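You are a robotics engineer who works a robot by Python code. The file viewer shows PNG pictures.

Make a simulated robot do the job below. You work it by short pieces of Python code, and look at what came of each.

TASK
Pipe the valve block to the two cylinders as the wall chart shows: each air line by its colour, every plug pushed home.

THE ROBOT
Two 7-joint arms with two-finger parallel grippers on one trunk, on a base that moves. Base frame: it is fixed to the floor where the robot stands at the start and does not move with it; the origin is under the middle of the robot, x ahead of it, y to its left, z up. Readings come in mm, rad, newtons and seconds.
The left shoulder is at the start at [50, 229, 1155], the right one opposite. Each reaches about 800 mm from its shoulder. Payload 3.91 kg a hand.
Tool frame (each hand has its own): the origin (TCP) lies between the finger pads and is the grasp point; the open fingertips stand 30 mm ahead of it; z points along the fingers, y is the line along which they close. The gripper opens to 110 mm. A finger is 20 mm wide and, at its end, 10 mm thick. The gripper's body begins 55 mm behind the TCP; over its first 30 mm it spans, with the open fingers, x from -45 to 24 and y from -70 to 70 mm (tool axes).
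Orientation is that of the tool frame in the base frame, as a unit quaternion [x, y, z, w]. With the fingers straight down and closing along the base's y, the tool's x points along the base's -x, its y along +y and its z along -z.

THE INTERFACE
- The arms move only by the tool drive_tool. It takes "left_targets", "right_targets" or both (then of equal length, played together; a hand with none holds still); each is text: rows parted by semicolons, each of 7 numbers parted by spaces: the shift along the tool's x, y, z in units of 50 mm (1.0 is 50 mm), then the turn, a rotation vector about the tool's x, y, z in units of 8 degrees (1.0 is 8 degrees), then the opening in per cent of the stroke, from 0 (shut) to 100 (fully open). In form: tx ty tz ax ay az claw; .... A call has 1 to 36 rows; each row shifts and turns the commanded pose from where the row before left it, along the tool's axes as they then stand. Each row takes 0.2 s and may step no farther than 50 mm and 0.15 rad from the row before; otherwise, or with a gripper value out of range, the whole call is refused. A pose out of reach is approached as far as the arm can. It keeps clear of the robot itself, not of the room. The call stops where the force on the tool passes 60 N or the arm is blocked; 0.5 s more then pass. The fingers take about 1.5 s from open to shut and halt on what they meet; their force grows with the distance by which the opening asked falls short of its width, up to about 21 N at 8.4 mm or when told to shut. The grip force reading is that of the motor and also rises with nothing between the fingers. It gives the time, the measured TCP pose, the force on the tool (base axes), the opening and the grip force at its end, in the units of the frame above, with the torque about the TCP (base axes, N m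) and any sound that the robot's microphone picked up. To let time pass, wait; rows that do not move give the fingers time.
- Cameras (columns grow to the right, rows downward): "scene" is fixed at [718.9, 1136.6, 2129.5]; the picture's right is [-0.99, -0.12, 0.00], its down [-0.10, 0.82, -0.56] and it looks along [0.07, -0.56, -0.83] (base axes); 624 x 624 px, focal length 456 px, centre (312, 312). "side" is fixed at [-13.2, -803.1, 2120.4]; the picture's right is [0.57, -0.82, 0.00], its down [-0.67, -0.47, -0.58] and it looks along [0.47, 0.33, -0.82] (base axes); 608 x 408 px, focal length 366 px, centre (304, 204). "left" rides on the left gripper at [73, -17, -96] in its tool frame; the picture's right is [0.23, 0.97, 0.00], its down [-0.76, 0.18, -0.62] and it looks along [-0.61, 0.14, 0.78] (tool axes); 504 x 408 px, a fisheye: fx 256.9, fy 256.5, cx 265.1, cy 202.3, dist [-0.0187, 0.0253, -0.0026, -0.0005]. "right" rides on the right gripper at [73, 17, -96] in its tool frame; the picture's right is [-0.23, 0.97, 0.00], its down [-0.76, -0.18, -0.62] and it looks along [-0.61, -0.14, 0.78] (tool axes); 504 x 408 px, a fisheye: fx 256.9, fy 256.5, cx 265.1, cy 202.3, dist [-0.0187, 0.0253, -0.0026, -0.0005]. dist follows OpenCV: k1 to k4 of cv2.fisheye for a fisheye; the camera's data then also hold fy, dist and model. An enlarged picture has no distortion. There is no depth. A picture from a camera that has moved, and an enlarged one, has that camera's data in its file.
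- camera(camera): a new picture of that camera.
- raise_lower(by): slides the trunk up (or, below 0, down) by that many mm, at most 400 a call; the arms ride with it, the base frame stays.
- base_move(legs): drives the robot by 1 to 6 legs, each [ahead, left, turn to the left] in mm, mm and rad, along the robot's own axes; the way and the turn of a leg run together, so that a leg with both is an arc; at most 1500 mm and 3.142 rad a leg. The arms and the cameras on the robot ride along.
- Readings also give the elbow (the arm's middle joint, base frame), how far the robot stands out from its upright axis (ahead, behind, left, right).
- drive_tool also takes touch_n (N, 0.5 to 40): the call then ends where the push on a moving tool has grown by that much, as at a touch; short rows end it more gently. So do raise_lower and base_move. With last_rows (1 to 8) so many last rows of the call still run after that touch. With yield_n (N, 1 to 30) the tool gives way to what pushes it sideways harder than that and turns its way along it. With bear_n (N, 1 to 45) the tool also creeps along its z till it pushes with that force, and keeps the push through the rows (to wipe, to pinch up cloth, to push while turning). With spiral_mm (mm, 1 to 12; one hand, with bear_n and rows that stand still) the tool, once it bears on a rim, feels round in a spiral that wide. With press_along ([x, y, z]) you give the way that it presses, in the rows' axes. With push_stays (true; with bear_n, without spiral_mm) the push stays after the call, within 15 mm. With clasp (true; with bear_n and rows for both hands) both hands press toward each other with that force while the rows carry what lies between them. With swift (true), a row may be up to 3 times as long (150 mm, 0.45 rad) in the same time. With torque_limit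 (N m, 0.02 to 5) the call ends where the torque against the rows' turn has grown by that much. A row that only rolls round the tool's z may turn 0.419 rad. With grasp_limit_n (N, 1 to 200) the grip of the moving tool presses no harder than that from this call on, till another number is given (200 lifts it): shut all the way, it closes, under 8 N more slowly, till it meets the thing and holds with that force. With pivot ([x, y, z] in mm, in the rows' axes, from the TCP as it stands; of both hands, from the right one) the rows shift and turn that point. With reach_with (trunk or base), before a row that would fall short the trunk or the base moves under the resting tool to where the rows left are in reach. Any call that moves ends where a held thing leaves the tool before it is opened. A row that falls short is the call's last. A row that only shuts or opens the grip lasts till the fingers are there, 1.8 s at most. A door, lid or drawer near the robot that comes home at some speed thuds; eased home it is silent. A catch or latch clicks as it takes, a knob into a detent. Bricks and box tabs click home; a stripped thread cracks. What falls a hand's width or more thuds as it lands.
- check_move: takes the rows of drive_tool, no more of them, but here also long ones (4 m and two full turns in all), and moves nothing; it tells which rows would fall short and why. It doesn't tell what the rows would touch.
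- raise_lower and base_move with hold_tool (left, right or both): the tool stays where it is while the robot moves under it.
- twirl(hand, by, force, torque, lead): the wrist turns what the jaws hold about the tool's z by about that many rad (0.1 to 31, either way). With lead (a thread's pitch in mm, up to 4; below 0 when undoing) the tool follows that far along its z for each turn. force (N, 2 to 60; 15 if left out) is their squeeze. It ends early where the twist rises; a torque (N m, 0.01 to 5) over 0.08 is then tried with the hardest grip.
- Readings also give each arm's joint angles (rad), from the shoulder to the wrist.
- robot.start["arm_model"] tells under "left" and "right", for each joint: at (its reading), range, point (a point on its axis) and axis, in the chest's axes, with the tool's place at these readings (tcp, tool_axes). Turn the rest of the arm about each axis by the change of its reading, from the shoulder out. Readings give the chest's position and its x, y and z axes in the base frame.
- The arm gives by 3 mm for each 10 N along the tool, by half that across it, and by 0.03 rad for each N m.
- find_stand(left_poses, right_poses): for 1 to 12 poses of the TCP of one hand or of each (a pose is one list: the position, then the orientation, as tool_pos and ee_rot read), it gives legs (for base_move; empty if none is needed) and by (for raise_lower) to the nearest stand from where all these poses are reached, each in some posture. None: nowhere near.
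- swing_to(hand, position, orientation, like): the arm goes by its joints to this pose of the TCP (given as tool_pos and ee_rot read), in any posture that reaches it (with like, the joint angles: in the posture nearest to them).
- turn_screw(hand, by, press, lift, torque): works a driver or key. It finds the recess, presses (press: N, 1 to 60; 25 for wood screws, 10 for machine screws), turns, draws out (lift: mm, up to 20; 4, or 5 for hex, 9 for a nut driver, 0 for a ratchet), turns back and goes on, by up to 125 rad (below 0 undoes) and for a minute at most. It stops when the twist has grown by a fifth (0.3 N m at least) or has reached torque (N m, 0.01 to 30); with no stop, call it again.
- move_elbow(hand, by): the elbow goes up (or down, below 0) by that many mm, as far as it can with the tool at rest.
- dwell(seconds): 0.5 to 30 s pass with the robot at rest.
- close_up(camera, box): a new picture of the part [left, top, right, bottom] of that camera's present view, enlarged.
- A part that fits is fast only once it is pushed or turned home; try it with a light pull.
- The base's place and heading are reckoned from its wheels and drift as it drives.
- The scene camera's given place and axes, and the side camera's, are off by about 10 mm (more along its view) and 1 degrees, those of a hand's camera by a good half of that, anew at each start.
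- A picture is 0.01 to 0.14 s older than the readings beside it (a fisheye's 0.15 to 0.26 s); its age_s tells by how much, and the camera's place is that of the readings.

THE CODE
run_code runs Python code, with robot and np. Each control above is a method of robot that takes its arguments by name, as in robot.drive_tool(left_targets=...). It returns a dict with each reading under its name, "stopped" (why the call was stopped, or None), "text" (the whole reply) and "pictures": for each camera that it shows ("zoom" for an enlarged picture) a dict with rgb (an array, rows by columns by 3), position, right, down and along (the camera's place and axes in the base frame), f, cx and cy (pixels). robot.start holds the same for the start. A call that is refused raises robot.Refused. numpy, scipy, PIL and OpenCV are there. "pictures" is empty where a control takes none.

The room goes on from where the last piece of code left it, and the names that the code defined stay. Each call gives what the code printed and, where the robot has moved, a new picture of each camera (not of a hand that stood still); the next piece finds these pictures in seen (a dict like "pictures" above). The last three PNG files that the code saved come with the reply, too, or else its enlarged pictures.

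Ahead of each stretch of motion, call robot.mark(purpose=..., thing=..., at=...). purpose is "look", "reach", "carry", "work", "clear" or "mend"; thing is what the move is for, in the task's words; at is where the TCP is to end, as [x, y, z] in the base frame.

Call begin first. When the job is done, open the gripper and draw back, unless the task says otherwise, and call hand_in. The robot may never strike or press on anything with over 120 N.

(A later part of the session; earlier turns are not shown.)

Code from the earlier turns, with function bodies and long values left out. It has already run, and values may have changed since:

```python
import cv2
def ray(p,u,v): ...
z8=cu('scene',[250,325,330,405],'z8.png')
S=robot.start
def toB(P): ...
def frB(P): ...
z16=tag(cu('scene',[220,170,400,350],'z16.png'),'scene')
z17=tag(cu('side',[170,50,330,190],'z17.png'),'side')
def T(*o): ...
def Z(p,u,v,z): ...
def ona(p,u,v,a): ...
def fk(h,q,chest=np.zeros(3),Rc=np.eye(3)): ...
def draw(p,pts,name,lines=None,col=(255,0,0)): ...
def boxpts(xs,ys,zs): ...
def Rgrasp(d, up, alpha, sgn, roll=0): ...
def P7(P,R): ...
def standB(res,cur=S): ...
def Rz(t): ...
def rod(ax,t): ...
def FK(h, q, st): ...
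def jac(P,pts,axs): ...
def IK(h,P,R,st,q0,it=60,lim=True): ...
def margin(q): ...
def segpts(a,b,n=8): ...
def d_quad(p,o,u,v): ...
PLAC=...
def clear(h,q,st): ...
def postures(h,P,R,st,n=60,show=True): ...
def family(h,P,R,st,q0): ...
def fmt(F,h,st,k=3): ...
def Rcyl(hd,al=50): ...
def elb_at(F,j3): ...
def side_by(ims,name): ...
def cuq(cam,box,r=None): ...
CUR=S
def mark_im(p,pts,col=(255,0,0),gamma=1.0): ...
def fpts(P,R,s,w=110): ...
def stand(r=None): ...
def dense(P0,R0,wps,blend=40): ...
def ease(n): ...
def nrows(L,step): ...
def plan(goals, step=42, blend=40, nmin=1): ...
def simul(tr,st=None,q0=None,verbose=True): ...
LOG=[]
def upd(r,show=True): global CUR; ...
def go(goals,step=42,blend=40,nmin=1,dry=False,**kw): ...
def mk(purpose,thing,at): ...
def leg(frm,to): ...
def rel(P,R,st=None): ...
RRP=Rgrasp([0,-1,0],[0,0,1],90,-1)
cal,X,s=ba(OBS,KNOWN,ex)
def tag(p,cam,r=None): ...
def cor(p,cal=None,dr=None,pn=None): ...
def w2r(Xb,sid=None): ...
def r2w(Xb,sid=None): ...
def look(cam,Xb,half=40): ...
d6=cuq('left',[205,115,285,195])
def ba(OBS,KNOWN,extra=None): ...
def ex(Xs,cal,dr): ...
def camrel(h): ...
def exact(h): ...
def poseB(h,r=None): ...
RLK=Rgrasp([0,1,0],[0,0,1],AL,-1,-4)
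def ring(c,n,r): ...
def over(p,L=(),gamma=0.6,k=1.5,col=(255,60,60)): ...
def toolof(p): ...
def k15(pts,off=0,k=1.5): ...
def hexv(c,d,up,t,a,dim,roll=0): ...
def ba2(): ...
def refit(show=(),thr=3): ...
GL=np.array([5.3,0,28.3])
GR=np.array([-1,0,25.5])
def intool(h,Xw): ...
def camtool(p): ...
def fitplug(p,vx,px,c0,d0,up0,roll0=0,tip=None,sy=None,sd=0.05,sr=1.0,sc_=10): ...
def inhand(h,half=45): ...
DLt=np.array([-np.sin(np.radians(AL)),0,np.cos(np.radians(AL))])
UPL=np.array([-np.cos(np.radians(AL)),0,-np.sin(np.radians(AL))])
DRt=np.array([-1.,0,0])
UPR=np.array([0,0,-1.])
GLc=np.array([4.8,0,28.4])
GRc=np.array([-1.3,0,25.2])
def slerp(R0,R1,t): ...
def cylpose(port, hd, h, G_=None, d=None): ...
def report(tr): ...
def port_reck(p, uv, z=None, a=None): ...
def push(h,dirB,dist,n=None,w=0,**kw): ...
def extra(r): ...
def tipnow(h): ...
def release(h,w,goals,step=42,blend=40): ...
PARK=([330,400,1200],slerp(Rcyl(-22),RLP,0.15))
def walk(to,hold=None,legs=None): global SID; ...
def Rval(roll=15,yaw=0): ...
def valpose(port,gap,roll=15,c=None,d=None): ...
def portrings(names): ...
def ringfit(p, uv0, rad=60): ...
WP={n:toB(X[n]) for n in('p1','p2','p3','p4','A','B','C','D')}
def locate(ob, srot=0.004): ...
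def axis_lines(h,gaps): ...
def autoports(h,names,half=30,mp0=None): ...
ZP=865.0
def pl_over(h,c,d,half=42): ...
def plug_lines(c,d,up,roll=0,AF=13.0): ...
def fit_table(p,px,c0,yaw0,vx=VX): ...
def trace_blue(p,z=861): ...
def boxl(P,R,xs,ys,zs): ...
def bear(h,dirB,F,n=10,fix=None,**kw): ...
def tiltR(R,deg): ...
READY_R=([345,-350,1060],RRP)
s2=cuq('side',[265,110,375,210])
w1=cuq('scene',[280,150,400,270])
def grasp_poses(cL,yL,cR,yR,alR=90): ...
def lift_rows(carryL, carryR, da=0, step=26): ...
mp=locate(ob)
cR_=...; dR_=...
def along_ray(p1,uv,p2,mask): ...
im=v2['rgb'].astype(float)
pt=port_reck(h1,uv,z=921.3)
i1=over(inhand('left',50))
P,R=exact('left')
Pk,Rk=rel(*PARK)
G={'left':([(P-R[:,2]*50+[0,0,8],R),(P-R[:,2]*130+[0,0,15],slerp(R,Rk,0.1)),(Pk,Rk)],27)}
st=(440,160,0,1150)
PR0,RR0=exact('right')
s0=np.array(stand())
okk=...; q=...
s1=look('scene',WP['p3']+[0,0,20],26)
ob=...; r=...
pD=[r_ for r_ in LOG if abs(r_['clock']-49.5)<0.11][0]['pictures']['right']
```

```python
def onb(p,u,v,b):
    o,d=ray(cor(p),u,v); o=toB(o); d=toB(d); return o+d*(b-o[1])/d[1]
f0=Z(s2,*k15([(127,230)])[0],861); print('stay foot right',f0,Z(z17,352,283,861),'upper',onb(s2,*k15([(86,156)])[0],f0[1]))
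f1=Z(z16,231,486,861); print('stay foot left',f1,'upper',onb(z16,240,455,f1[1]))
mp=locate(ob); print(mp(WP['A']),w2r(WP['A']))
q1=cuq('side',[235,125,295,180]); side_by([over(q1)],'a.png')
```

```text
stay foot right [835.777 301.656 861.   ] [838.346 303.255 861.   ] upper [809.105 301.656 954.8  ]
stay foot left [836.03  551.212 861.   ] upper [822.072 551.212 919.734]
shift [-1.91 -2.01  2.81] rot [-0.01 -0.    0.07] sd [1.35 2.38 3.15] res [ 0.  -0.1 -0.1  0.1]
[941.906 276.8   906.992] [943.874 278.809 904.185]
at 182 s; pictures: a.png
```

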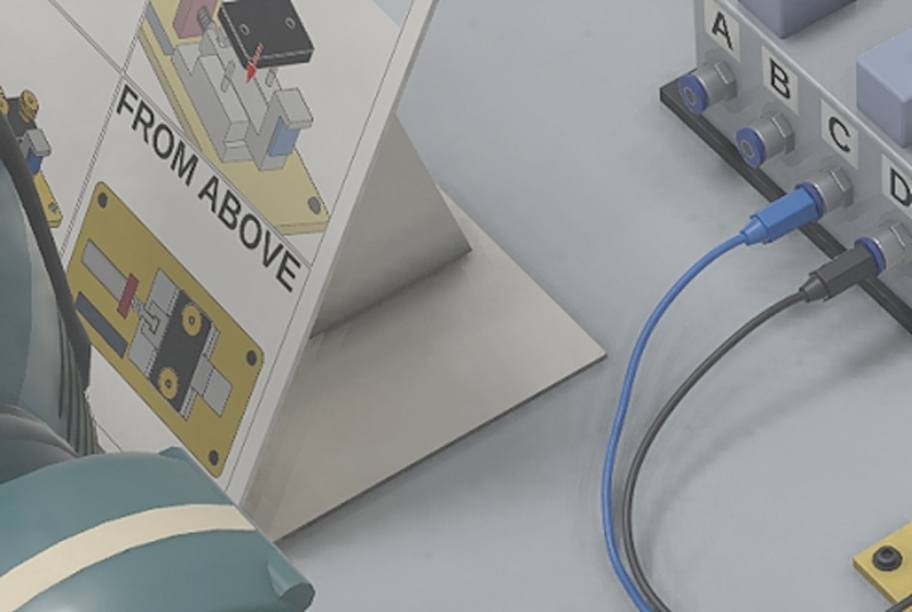

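```python
PLAC[0]=(np.array([661,220,862.]),np.array([151,0,261.]),np.array([0,419,0.]))
PLAC.append((np.array([837,302,861.]),np.array([-59,0,205.]),np.array([0,250,0.])))
Pv,Rv=valpose('A',15,c=cR_,d=dR_); Pv=Pv+[-1,-1,0]; print(Pv)
WPS=[([745,-130,1160],tiltR(Rval(0,-15),15)),([770,30,1150],tiltR(Rval(5,15),10)),([885,120,1030],Rval(15,25)),([908,190,972],Rval(17,22)),([906,255,955],Rval(16,10)),(Pv+[0,-2,10],Rv),(Pv,Rv)]
G={'right':(WPS,0)}
rows,tr=plan(G,step=26,blend=22); q=np.array(CUR['right_joint angles'])
for p,r_ in tr['right']:
    q,ok=IK('right',p,r_,stand(),q); print(ok,p.round(),q.round(2),clear('right',q,stand())[0],(p+r_@[80,19,-104]).round())
print(robot.check_move(**rows)['text'])
```

```text
[902.716 271.678 927.176]
True [ 731. -268. 1078.] [ 1.76  1.7  -1.3   2.11 -1.35  1.97 -1.81] 348.0 [ 693. -194. 1181.]
True [ 732. -255. 1086.] [ 1.78  1.67 -1.28  2.14 -1.34  1.97 -1.81] 348.0 [ 687. -182. 1188.]
True [ 734. -238. 1096.] [ 1.8   1.64 -1.25  2.17 -1.31  1.98 -1.82] 348.0 [ 681. -168. 1196.]
True [ 736. -221. 1106.] [ 1.82  1.6  -1.23  2.2  -1.29  1.98 -1.82] 348.0 [ 674. -154. 1203.]
True [ 738. -204. 1117.] [ 1.84  1.56 -1.21  2.23 -1.26  1.98 -1.82] 348.0 [ 669. -141. 1211.]
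True [ 739. -187. 1127.] [ 1.86  1.51 -1.18  2.25 -1.24  1.98 -1.82] 348.0 [ 663. -129. 1218.]
True [ 741. -170. 1137.] [ 1.89  1.46 -1.16  2.26 -1.21  1.98 -1.82] 348.0 [ 658. -117. 1226.]
True [ 743. -152. 1147.] [ 1.91  1.4  -1.14  2.27 -1.19  1.97 -1.82] 338.0 [ 653. -105. 1233.]
True [ 745. -135. 1156.] [ 1.93  1.34 -1.13  2.28 -1.18  1.97 -1.83] 325.0 [ 650.  -94. 1239.]
True [ 748. -114. 1159.] [ 1.93  1.27 -1.13  2.28 -1.16  1.95 -1.83] 308.0 [ 650.  -80. 1241.]
True [ 751.  -90. 1157.] [ 1.93  1.19 -1.13  2.27 -1.15  1.93 -1.83] 286.0 [ 652.  -63. 1241.]
True [ 755.  -66. 1156.] [ 1.92  1.11 -1.14  2.26 -1.15  1.9  -1.83] 263.0 [ 655.  -47. 1241.]
True [ 759.  -42. 1154.] [ 1.91  1.03 -1.15  2.25 -1.15  1.88 -1.84] 240.0 [ 659.  -31. 1241.]
True [ 762.  -18. 1153.] [ 1.91  0.94 -1.16  2.22 -1.15  1.86 -1.86] 217.0 [ 663.  -14. 1240.]
True [ 766.    6. 1152.] [ 1.9   0.86 -1.18  2.19 -1.16  1.84 -1.88] 195.0 [ 668.    2. 1240.]
True [ 773.   27. 1147.] [ 1.88  0.79 -1.19  2.16 -1.18  1.82 -1.92] 174.0 [ 676.   17. 1237.]
True [ 786.   42. 1134.] [ 1.84  0.75 -1.22  2.12 -1.21  1.79 -1.96] 154.0 [ 692.   27. 1226.]
True [ 801.   54. 1117.] [ 1.79  0.71 -1.24  2.07 -1.25  1.75 -2.02] 135.0 [ 711.   35. 1213.]
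True [ 817.   67. 1101.] [ 1.74  0.68 -1.27  2.01 -1.29  1.72 -2.07] 118.0 [ 730.   43. 1199.]
True [ 832.   79. 1085.] [ 1.7   0.64 -1.29  1.94 -1.32  1.69 -2.13] 105.0 [ 750.   51. 1184.]
True [ 848.   91. 1068.] [ 1.65  0.6  -1.31  1.87 -1.34  1.66 -2.2 ] 96.0 [ 769.   59. 1170.]
True [ 864.  103. 1052.] [ 1.62  0.56 -1.33  1.79 -1.35  1.64 -2.27] 93.0 [ 789.   67. 1155.]
True [ 879.  116. 1036.] [ 1.58  0.51 -1.34  1.7  -1.36  1.61 -2.33] 89.0 [ 808.   77. 1141.]
True [ 889.  133. 1020.] [ 1.55  0.46 -1.36  1.64 -1.38  1.58 -2.36] 86.0 [ 820.   91. 1125.]
True [ 895.  152. 1004.] [ 1.53  0.4  -1.38  1.58 -1.41  1.55 -2.35] 81.0 [ 826.  110. 1109.]
True [902. 171. 988.] [ 1.51  0.35 -1.4   1.53 -1.44  1.51 -2.35] 74.0 [ 832.  129. 1093.]
True [906. 191. 974.] [ 1.49  0.29 -1.42  1.47 -1.46  1.48 -2.32] 59.0 [ 836.  151. 1079.]
True [907. 215. 966.] [ 1.48  0.23 -1.44  1.43 -1.49  1.44 -2.24] 39.0 [ 834.  180. 1071.]
True [906. 239. 959.] [ 1.48  0.16 -1.45  1.39 -1.53  1.42 -2.13] 25.0 [ 831.  211. 1064.]
True [905. 256. 952.] [ 1.48  0.11 -1.47  1.37 -1.56  1.39 -2.03] 25.0 [ 828.  235. 1057.]
True [904. 264. 944.] [ 1.47  0.09 -1.49  1.36 -1.58  1.37 -1.94] 26.0 [ 825.  250. 1049.]
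True [903. 269. 935.] [ 1.46  0.07 -1.5   1.36 -1.61  1.36 -1.87] 29.0 [ 824.  260. 1041.]
True [903. 272. 927.] [ 1.45  0.07 -1.51  1.35 -1.62  1.34 -1.86] 30.0 [ 824.  263. 1033.]
every row is in reach
at 182 s; pictures: scene, side
```

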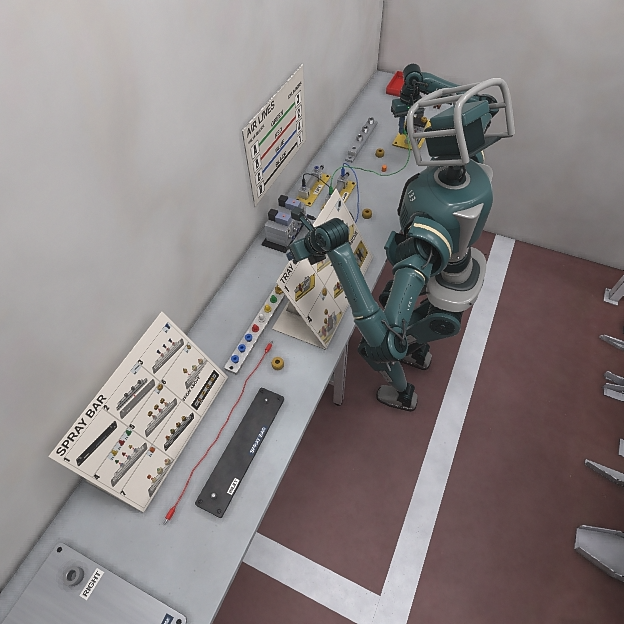

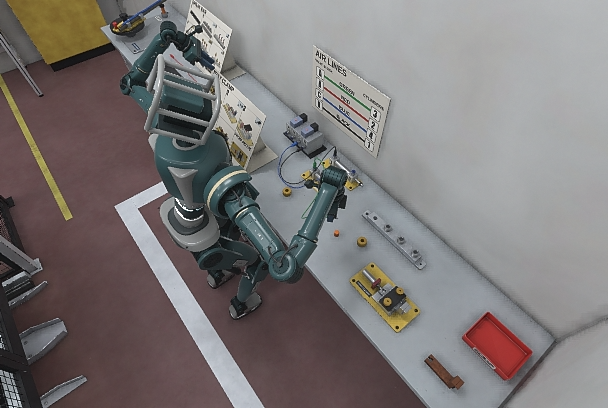

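```python
WPS[1]=([765,55,1140],tiltR(Rval(5,18),10)); WPS[2]=([870,135,1030],Rval(15,25))
G={'right':(WPS,0)}
mk('carry','green air line to valve port A',Pv)
r=go(G,step=27,blend=24)
h2=look('right',r2w(tipnow('right')+[6,0,0]),55)
ob=autoports('right',['B'])
side_by([over(h2,axis_lines('right',[(15,3.6),(15,8.3)]))],'a.png')
```

```text
right 32 rows ok True min clr(placard,wall,table) [ 25. 112. 110.] margin 0.03 q [ 1.45  0.07 -1.52  1.35 -1.62  1.34 -1.86] elbow [ 801.  -60. 1108.]
stopped: None t 188.6 stand [ 440.3  165.4    0.6 1154.6]
  left [ 764.   568.8 1202.3] F [-0.5 -0.6  0.4] w 29.8 g 0.1 q [ 2.19  1.72 -1.36  2.11 -1.25  1.65 -0.08] elbow [ 461.  704. 1143.]
  right [904.  271.8 927.9] F [ 0.2 -0.1 -0.7] w 13.6 g 21.5 q [ 1.42  0.07 -1.51  1.35 -1.65  1.34 -1.87] elbow [ 800.  -59. 1111.]
  err right [1.2 0.1 0.8] [ 0.05 -0.31  0.14]
B not seen
at 189 s; pictures: scene, right, side, a.png
```

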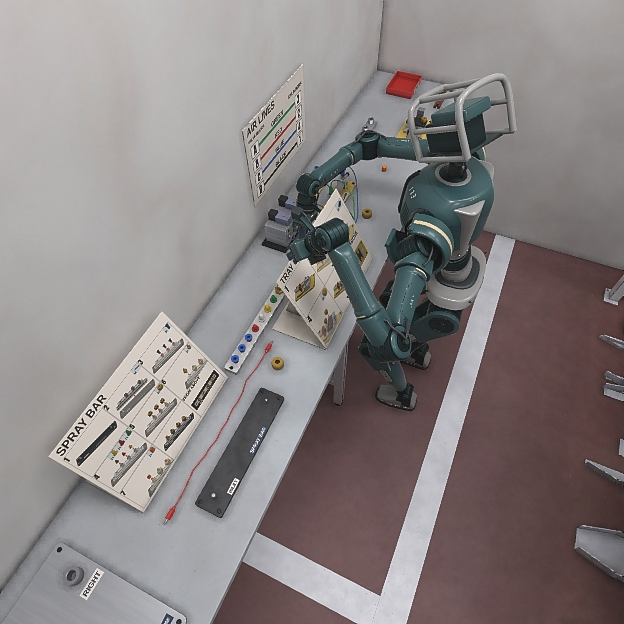

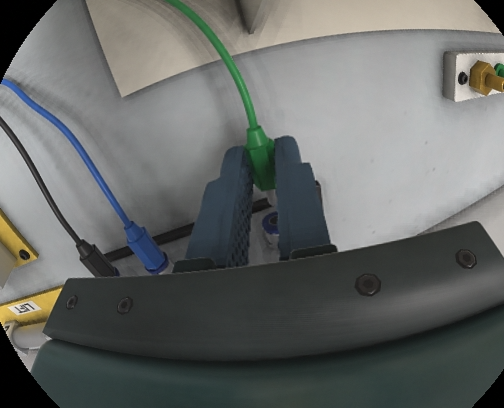

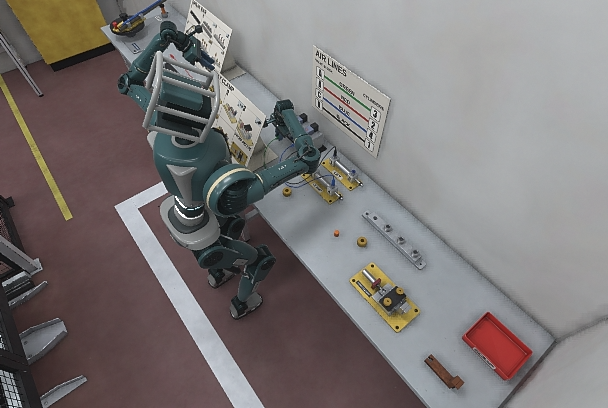

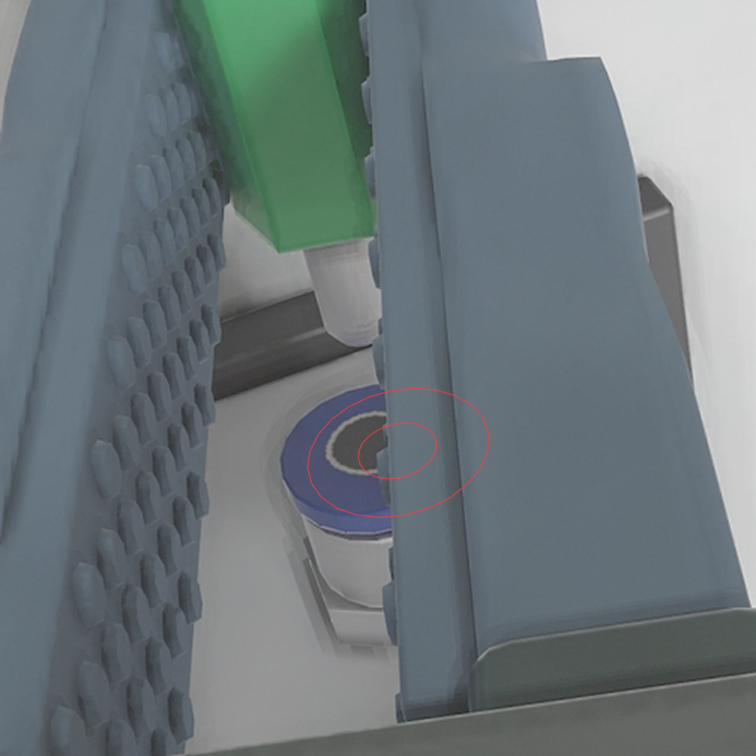

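```python
P,R=exact('right'); Pr_=poseB('right',CUR)[0]; print(P,Pr_)
zA=904.3+(P[2]-Pr_[2])/2
Ap=port_reck(h2,k15([(370,442)])[0],z=zA); print(Ap,tipnow('right'),R@dR_)
m1=cuq('right',[70,205,180,290]); side_by([over(m1)],'b.png')
dl=Ap-tipnow('right')
mk('carry','green air line to valve port A',P+dl-[4,0,0])
r=go({'right':([(P+dl-[8,0,0],R),(P+dl-[4.5,0,0],R)],0)},step=6,blend=3)
P,R=exact('right'); Pr_=poseB('right',CUR)[0]; print(P,Pr_)
h2=look('right',r2w(tipnow('right')),45); side_by([over(h2,axis_lines('right',[(-1.5,3),(4.5,3.6),(4.5,8.3)]))],'a.png')
```

```text
[903.965 271.78  927.928] [901.886 270.656 927.6  ]
[943.033 276.102 904.464] [929.402 278.119 905.074] [1.    0.002 0.005]
right 2 rows ok True min clr(placard,wall,table) [ 35. 122. 110.] margin 0.46 q [ 1.42  0.06 -1.5   1.3  -1.64  1.34 -1.9 ] elbow [ 800.  -58. 1109.]
stopped: None t 189.3 stand [ 440.3  165.6    0.6 1154.6]
  left [ 763.9  569.1 1202.2] F [0.8 0.6 0.2] w 29.8 g 0.1 q [ 2.19  1.72 -1.36  2.11 -1.25  1.65 -0.08] elbow [ 461.  704. 1143.]
  right [911.7 270.5 925.6] F [-0.5 -0.3  0.2] w 13.6 g 21.4 q [ 1.42  0.06 -1.5   1.31 -1.64  1.34 -1.9 ] elbow [ 799.  -56. 1112.]
  err right [-1.3  0.7 -1.7] [0.07 0.13 0.15]
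[911.747 270.481 925.572] [911.686 270.427 926.7  ]
at 189 s; pictures: scene, right, side, b.png, a.png
```

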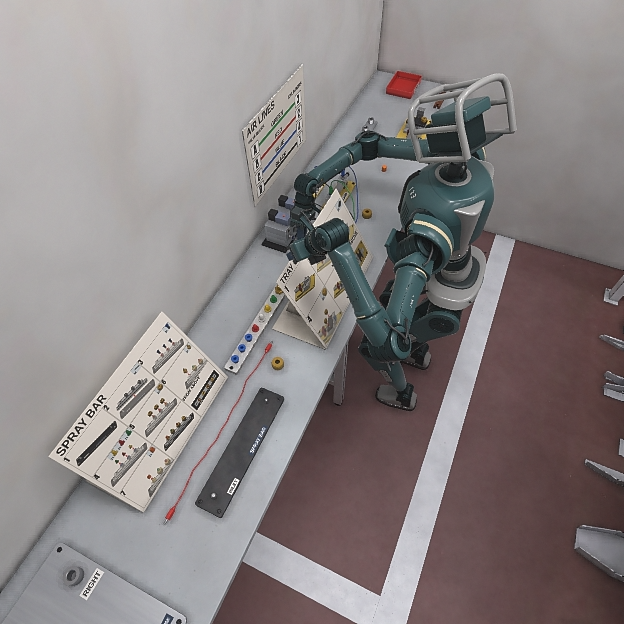

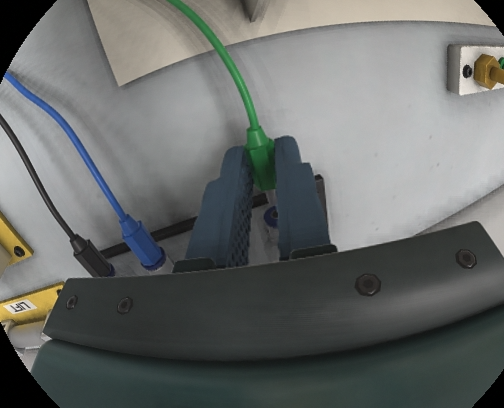

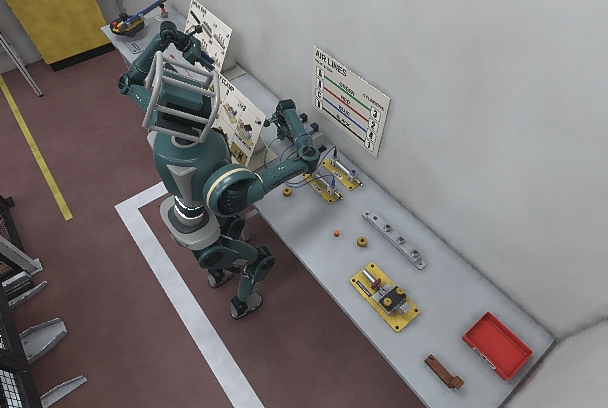

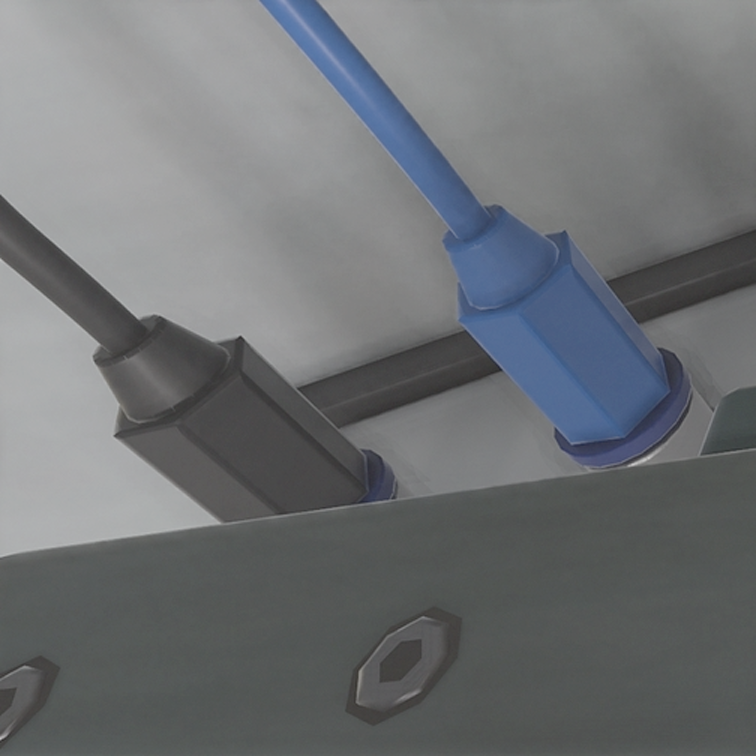

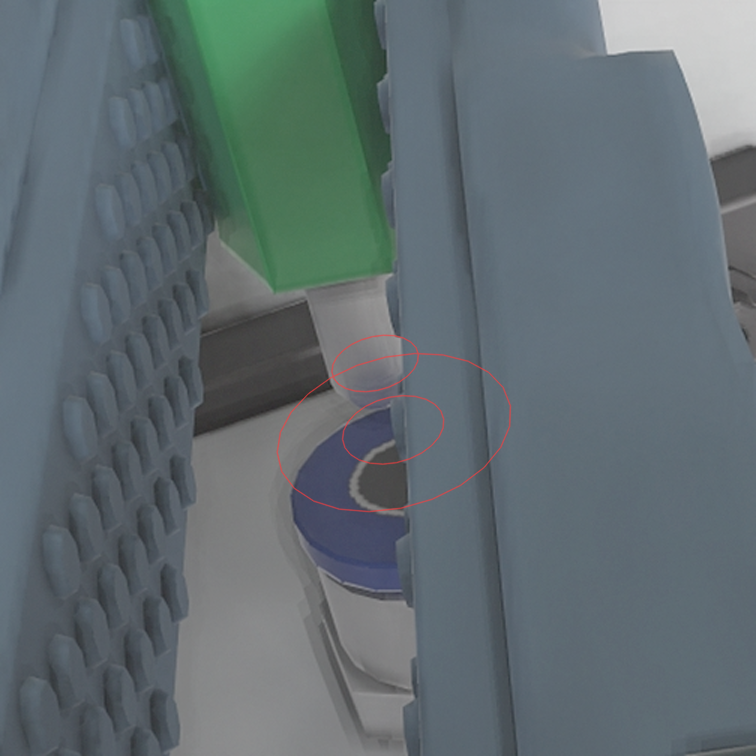

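```python
print(h2['age_s'])
r=upd(robot.dwell(seconds=0.5),False)
P,R=exact('right'); Pr_=poseB('right',CUR)[0]; print(P,Pr_)
h2=look('right',r2w(tipnow('right')),45); m1=cuq('right',[70,205,180,290])
side_by([over(h2,axis_lines('right',[(-1.5,3),(4.5,3.6),(4.5,8.3)])),over(m1)],'a.png')
```

```text
0.223
[911.619 270.548 925.844] [911.532 270.589 926.9  ]
at 190 s; pictures: scene, side, a.png
```

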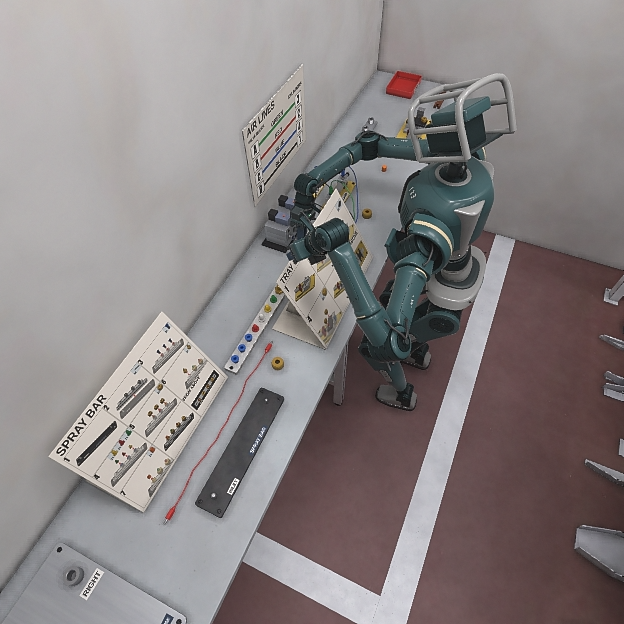

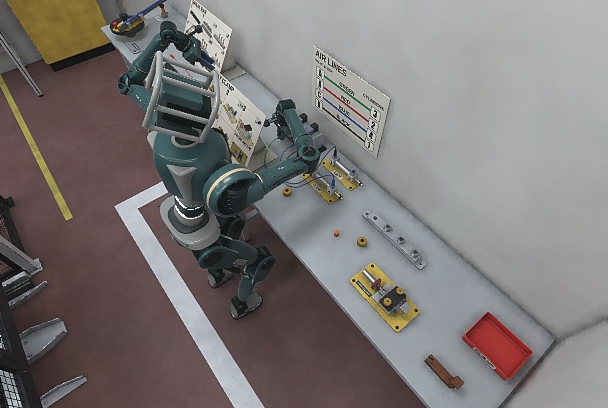

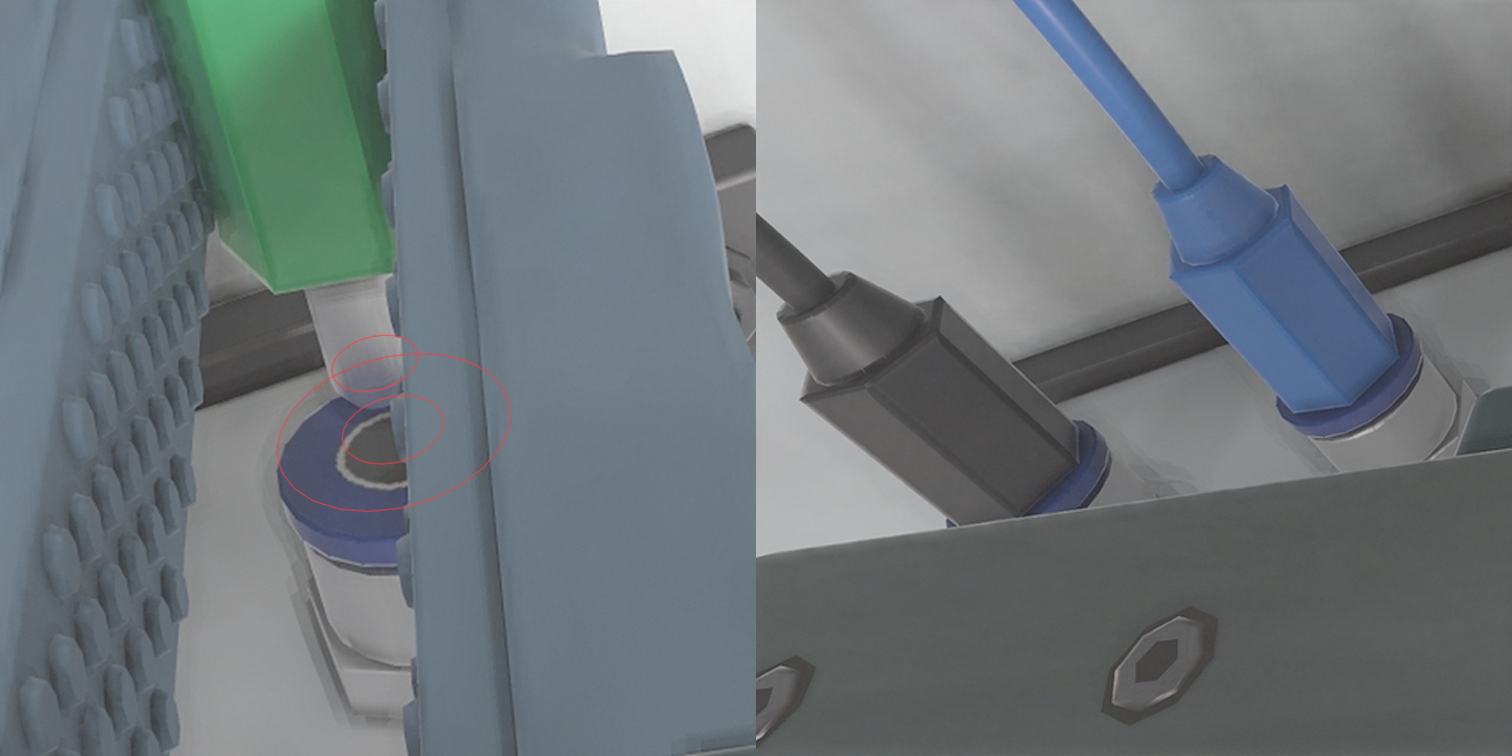

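```python
WP['Cc']=WP['C']-[32.3,0,0]; WP['Dc']=WP['D']-[32.3,0,0]
ob=[(h2,'A',np.array(k15([(389,451)])[0])),(m1,'Cc',np.array(k15([(1187,180)],756)[0])),(m1,'Dc',np.array(k15([(815,296)],756)[0]))]
mp=locate(ob); Ap=mp(WP['A']); print(Ap,'tip',tipnow('right'),'ray at z prior',port_reck(h2,ob[0][2],z=904.3+(P[2]-Pr_[2])/2))
```

```text
shift [-0.42 -2.61 -1.26] rot [0.33 0.07 0.18] sd [0.13 0.11 0.16] res [-0.4  0.6  0.9 -3.8 -0.3  2.9]
[943.133 276.305 903.283] tip [937.007 276.991 902.965] ray at z prior [942.651 276.305 903.772]
at 190 s; pictures: none, as the robot has not moved
```

```python
mk('work','green plug into valve port A',exact('right')[0]+[19,0,0])
r=bear('right',[1,0,0],18,n=11,fix=[0,-0.8,0.5])
print('depth',tipnow('right')-Ap)
i1=over(look('right',r2w(tipnow('right')-[14,0,0]),45))
if 'snap' in r['text']:
    mk('work','light pull on green plug in port A',exact('right')[0]-[1,0,0])
    r=push('right',[-1,0,0],13,n=7,touch_n=23)
    print('depth',tipnow('right')-Ap)
side_by([i1,over(look('right',r2w(tipnow('right')-[14,0,0]),45))],'a.png')
```

```text
stopped: None | moved [18.6  0.6  0.7] turn [-0.2  1.   0.2] F [-16.8  -1.1   2.1] w 13.6
  >> heard: snap
depth [12.03   1.281 -0.128]
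stopped: None | moved [-0.5 -0.8  0.5] F [8.3 3.9 0.2] w 13.6
depth [12.106  0.473  1.045]
at 194 s; pictures: scene, right, side, a.png
```

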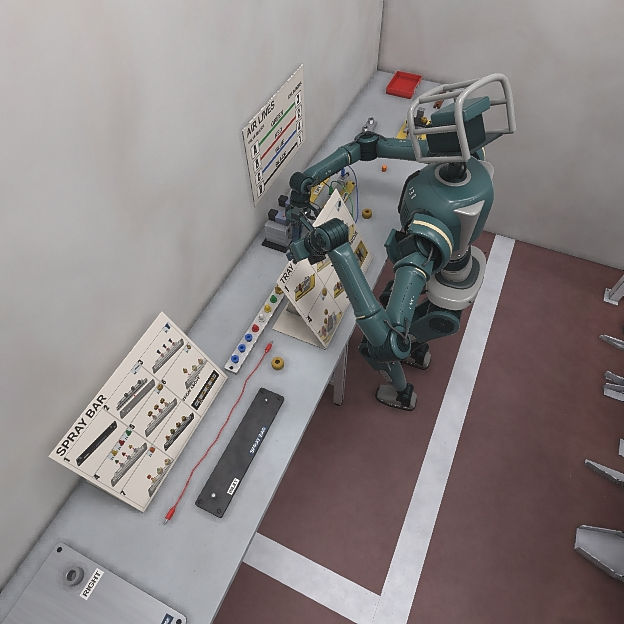

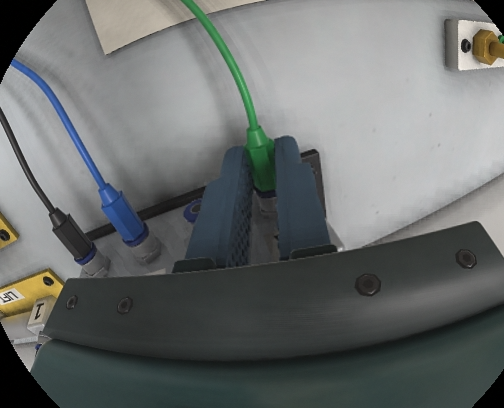

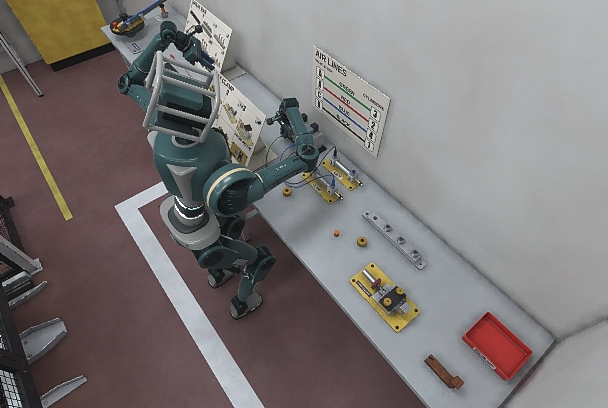

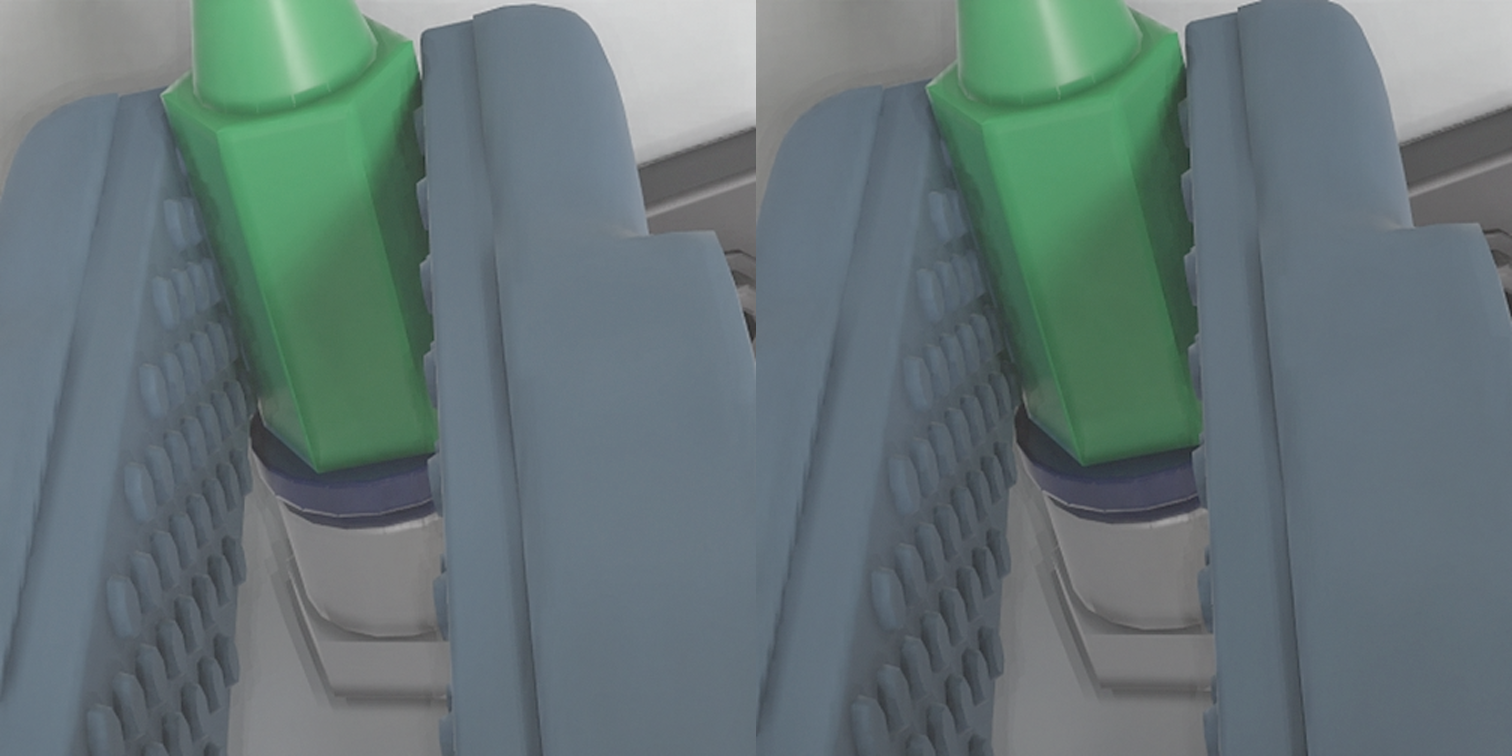

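```python
P,R=exact('right'); Pr,Rr=rel(*READY_R)
G={'right':([(P-R[:,2]*32,R),([920,190,985],Rval(16,15)),([905,100,1070],Rval(10,5)),([850,-30,1110],slerp(R,Rr,0.55)),(Pr,Rr)],21)}
rows,tr=plan(G,34,20); simul(tr); ck=robot.check_move(**rows)['text']; print(ck)
if 'every row' in ck:
    mk('clear','green plug in valve port A',Pr)
    r=release('right',21,G,step=34,blend=20)
    s3=cuq('side',[265,110,375,210]); side_by([over(s3)],'a.png')
```

```text
right 25 rows ok True min clr(placard,wall,table) [ 33. 104. 122.] margin 0.18 q [ 1.72  1.4  -1.39  2.12 -1.38  1.83 -0.83] elbow [ 568. -364. 1169.]
every row is in reach
right 25 rows ok True min clr(placard,wall,table) [ 33. 104. 122.] margin 0.18 q [ 1.72  1.4  -1.39  2.12 -1.38  1.83 -0.83] elbow [ 568. -364. 1169.]
stopped: None t 200.8 stand [ 441.5  166.2    0.6 1155.9]
  left [ 765.1  569.  1201.1] F [0.1 0.3 0.6] w 29.8 g 0.1 q [ 2.19  1.72 -1.36  2.11 -1.25  1.65 -0.08] elbow [ 460.  705. 1143.]
  right [ 789.4 -181.3 1063.4] F [0.2 0.6 1. ] w 22.4 g 0.0 q [ 1.68  1.4  -1.34  2.11 -1.37  1.86 -0.82] elbow [ 568. -363. 1167.]
at 201 s; pictures: scene, right, side, a.png
```

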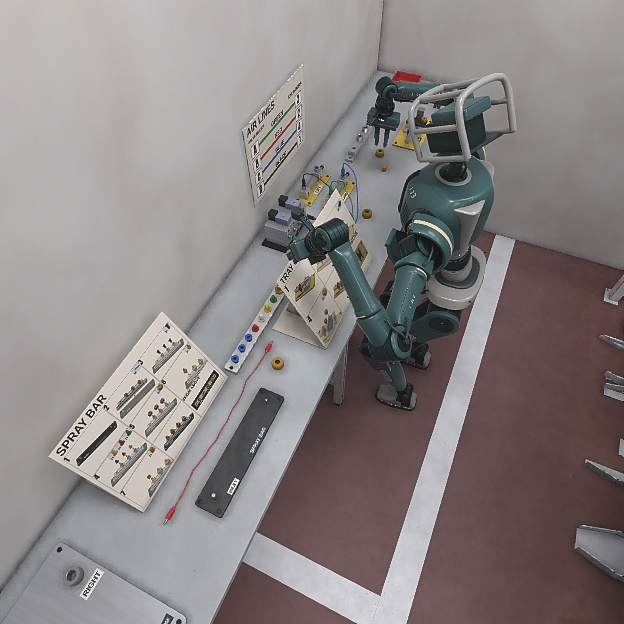

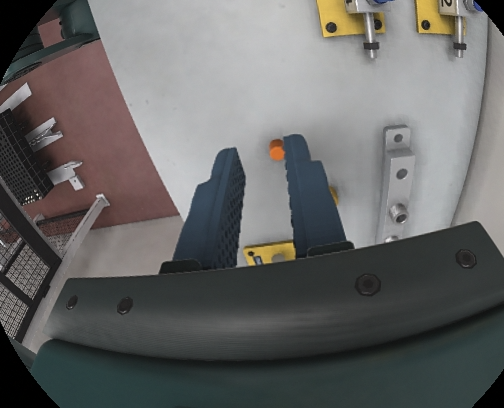

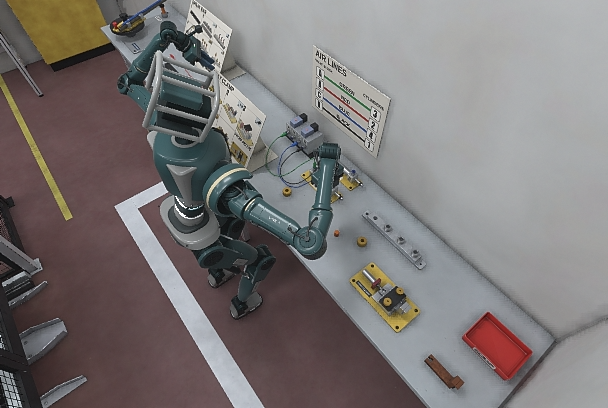

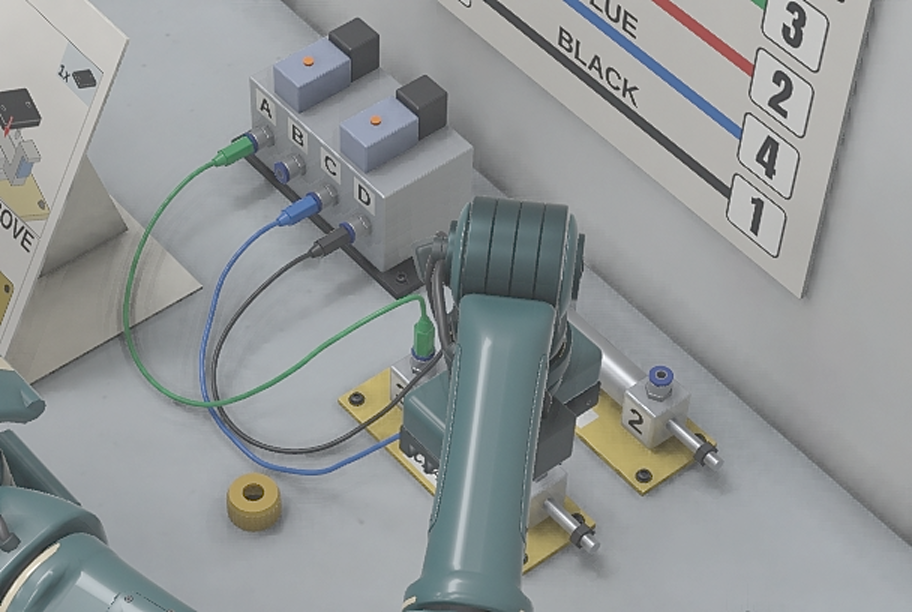

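```python
print('nut3',Z(z8,215,288,881.5),'rack edge',Z(z8,0,215,859),Z(z8,135,0,859))
imw=w1['rgb'].astype(float); mkw=cv2.dilate((imw.max(2)<62).astype(np.uint8),np.ones((2,2)))>0
for uv in k15([(551,235),(540,226),(525,237),(505,258),(485,285),(464,315)]): print('black',along_ray(s2,uv,w1,mkw))
st1=(235,400,0,1156); st2=(320,1125,0,1156)
for s_ in [np.array(stand())+(np.array(st1)-stand())*t for t in(0,.5,1)]+[np.array(st1)+(np.array(st2)-np.array(st1))*t for t in(.3,.5,.7,.85,1)]:
    print(s_.round(),clear('left',np.array(CUR['left_joint angles']),s_),clear('right',np.array(CUR['right_joint angles']),s_))
```

```text
nut3 [767.441 746.974 881.5  ] rack edge [869.721 742.79  859.   ] [868.388 628.788 859.   ]
black [[1079.0, 87.0, 874.0], [1019.0, 26.0, 962.0], [1010.0, 18.0, 974.0]]
black [[1076.0, 96.0, 879.0], [1015.0, 34.0, 966.0], [1006.0, 25.0, 980.0]]
black [[1069.0, 104.0, 864.0], [1015.0, 49.0, 944.0], [1010.0, 43.0, 952.0], [989.0, 22.0, 982.0], [976.0, 9.0, 1002.0], [973.0, 5.0, 1007.0]]
black [[1025.0, 78.0, 892.0], [1003.0, 55.0, 924.0], [969.0, 19.0, 976.0], [948.0, -3.0, 1008.0]]
black [[985.0, 55.0, 908.0], [949.0, 16.0, 965.0]]
black [[975.0, 65.0, 875.0], [930.0, 14.0, 950.0]]
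[ 441.  166.    1. 1156.] [134. 301. 230.] [302. 247. 243.]
[ 338.  283.    0. 1156.] [217. 402. 230.] [214. 352. 243.]
[ 235.  400.    0. 1156.] [338. 503. 230.] [203. 458. 243.]
[ 260.  618.    0. 1156.] [441. 477. 230.] [135. 432. 243.]
[ 278.  762.    0. 1156.] [441. 460. 230.] [119. 415. 243.]
[ 294.  908.    0. 1156.] [433. 443. 230.] [104. 398. 243.]
[ 307. 1016.    0. 1156.] [452. 430. 230.] [ 95. 385. 243.]
[ 320 1125    0 1156] [486. 418. 230.] [139. 373. 243.]
at 201 s; pictures: none, as the robot has not moved
```

```python
import inspect
names=['mk','walk','leg','stand','look','mark_im','port_reck','pl_over','fit_table','k15','grasp_poses','go','plan','lift_rows','report','rel','fitplug','cylpose','valpose','bear','push','release','inhand','simul','clear','Rgrasp','Rcyl','Rval','tiltR','exact','tipnow','upd','over','side_by','cuq','locate','autoports','axis_lines','T','family','IK','w2r','r2w','toB','frB']
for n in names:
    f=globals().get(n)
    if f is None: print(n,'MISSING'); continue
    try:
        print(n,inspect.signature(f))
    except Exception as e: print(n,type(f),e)
print(stand(),st1,st2)
print({k:np.round(v,1) for k,v in X.items()})
print({k:np.round(v,1) for k,v in WP.items()})
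print(GL,GR,GLc,GRc,DLt,DRt,UPL,UPR)
print(PARK,READY_R)
```

```text
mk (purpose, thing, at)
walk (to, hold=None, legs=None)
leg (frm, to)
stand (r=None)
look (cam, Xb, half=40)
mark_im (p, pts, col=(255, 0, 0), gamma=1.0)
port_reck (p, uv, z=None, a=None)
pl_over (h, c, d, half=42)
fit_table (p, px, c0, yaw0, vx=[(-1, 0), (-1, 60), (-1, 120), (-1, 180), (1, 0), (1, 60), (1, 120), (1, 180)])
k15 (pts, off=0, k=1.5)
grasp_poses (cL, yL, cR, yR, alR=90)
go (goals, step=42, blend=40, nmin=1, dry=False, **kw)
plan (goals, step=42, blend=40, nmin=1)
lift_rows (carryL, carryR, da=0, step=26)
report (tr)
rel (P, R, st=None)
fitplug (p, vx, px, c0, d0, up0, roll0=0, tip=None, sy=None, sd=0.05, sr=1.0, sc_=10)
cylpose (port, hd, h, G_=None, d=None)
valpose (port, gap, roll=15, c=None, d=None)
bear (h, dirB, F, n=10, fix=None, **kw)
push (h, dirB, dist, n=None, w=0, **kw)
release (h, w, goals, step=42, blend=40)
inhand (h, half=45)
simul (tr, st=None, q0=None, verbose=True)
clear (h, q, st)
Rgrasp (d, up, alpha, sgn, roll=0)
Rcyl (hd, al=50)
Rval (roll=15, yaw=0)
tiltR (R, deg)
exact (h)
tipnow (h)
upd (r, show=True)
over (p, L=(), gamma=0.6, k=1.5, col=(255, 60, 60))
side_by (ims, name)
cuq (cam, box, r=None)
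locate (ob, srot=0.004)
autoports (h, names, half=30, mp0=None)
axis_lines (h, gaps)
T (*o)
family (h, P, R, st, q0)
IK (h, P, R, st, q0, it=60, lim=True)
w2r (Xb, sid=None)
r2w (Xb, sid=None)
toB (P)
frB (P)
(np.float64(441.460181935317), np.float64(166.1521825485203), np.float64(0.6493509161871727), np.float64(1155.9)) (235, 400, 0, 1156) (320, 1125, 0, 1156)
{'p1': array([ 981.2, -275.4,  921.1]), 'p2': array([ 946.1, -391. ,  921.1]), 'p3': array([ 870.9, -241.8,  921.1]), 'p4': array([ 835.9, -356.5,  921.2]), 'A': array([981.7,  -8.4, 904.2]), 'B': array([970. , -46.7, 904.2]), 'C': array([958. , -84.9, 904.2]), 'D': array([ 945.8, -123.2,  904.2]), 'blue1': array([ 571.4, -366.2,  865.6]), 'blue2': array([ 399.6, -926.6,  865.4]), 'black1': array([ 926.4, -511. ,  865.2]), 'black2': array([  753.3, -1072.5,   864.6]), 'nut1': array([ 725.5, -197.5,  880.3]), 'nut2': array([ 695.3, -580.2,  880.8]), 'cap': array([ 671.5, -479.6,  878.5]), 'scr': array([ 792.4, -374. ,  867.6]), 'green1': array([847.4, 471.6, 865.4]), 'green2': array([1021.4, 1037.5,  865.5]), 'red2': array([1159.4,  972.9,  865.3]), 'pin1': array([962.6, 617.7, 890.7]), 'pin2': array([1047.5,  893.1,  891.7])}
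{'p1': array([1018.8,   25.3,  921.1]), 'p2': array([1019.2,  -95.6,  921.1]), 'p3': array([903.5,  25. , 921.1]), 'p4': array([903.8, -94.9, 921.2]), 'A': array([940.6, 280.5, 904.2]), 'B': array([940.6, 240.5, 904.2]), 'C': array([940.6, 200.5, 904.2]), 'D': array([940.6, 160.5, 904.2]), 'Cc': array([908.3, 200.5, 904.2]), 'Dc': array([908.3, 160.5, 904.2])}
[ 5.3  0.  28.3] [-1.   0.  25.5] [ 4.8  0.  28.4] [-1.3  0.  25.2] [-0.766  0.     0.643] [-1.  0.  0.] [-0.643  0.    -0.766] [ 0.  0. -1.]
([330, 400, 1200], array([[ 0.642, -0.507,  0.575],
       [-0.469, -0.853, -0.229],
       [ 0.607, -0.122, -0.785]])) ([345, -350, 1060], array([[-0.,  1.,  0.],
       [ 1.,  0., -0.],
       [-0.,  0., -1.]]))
at 201 s; pictures: none, as the robot has not moved
```

```python
print(exact('left'),exact('right'))
print(RLK,RRP,ZP)
print(toB(X['red2']))
```

```text
(array([ 765.076,  568.967, 1201.102]), array([[ 0.649, -0.495,  0.578],
       [-0.459, -0.86 , -0.221],
       [ 0.607, -0.122, -0.786]])) (array([ 789.442, -181.29 , 1063.416]), array([[-0.011,  1.   , -0.013],
       [ 1.   ,  0.011, -0.004],
       [-0.004, -0.013, -1.   ]]))
[[ 0.045 -0.998  0.053]
 [-0.766  0.     0.643]
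 [-0.641 -0.07  -0.764]] [[-0.  1.  0.]
 [ 1.  0. -0.]
 [-0.  0. -1.]] 865.0
[ 822.059 1270.83   865.31 ]
at 201 s; pictures: none, as the robot has not moved
```

```python
print(rel(*PARK,st=st2)[0],rel(*READY_R,st=st2)[0])
mk('reach','red air line',rel(*READY_R,st=st2)[0])
r=walk(st2,legs=[leg(stand(),st1),leg(st1,st2)])
```

```text
[ 650. 1525. 1200.] [ 665.  775. 1060.]
stopped: None t 209.8 stand [ 317.8 1120.     0.3 1156.6]
  left [ 645.9 1521.3 1202.3] F [0.1 0.1 0.3] w 29.8 g 0.0 q [ 2.19  1.72 -1.36  2.11 -1.25  1.65 -0.08] elbow [ 341. 1658. 1140.]
  right [ 663.2  770.4 1063.3] F [-0.3  0.   0.4] w 22.4 g 0.2 q [ 1.68  1.4  -1.34  2.11 -1.37  1.86 -0.82] elbow [ 441.  591. 1169.]
[402.0, 295.0, 597.0, 595.0]
at 210 s; pictures: scene, right, left, side
```

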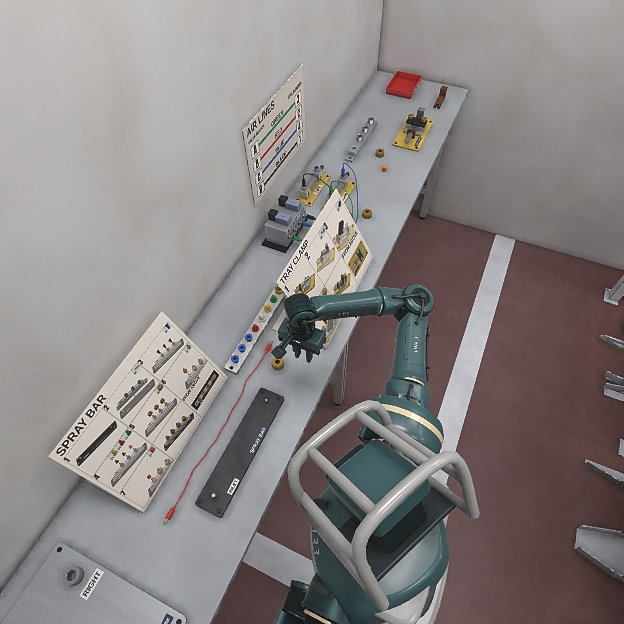

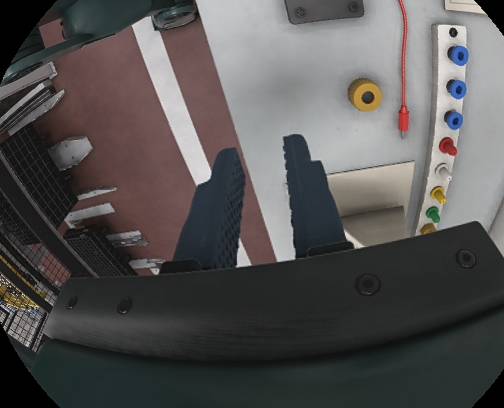

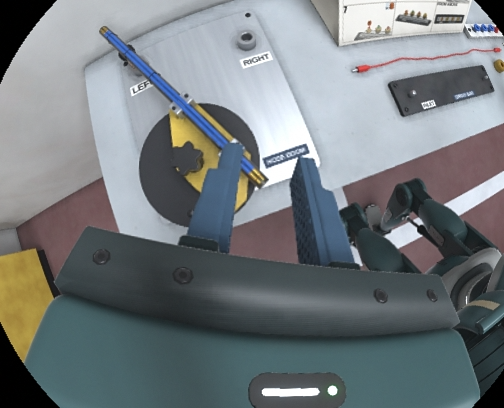

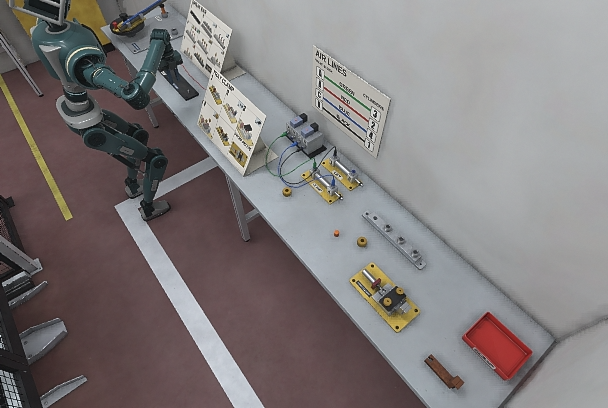

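```python
pl=look('left',[822,1255,865],22); pr=look('right',[824,705,865],26)
side_by([over(pl),over(pr)],'a.png')
print(pl['rgb'].shape,pr['rgb'].shape)
```

```text
(504, 504, 3) (504, 504, 3)
at 210 s; pictures: a.png
```

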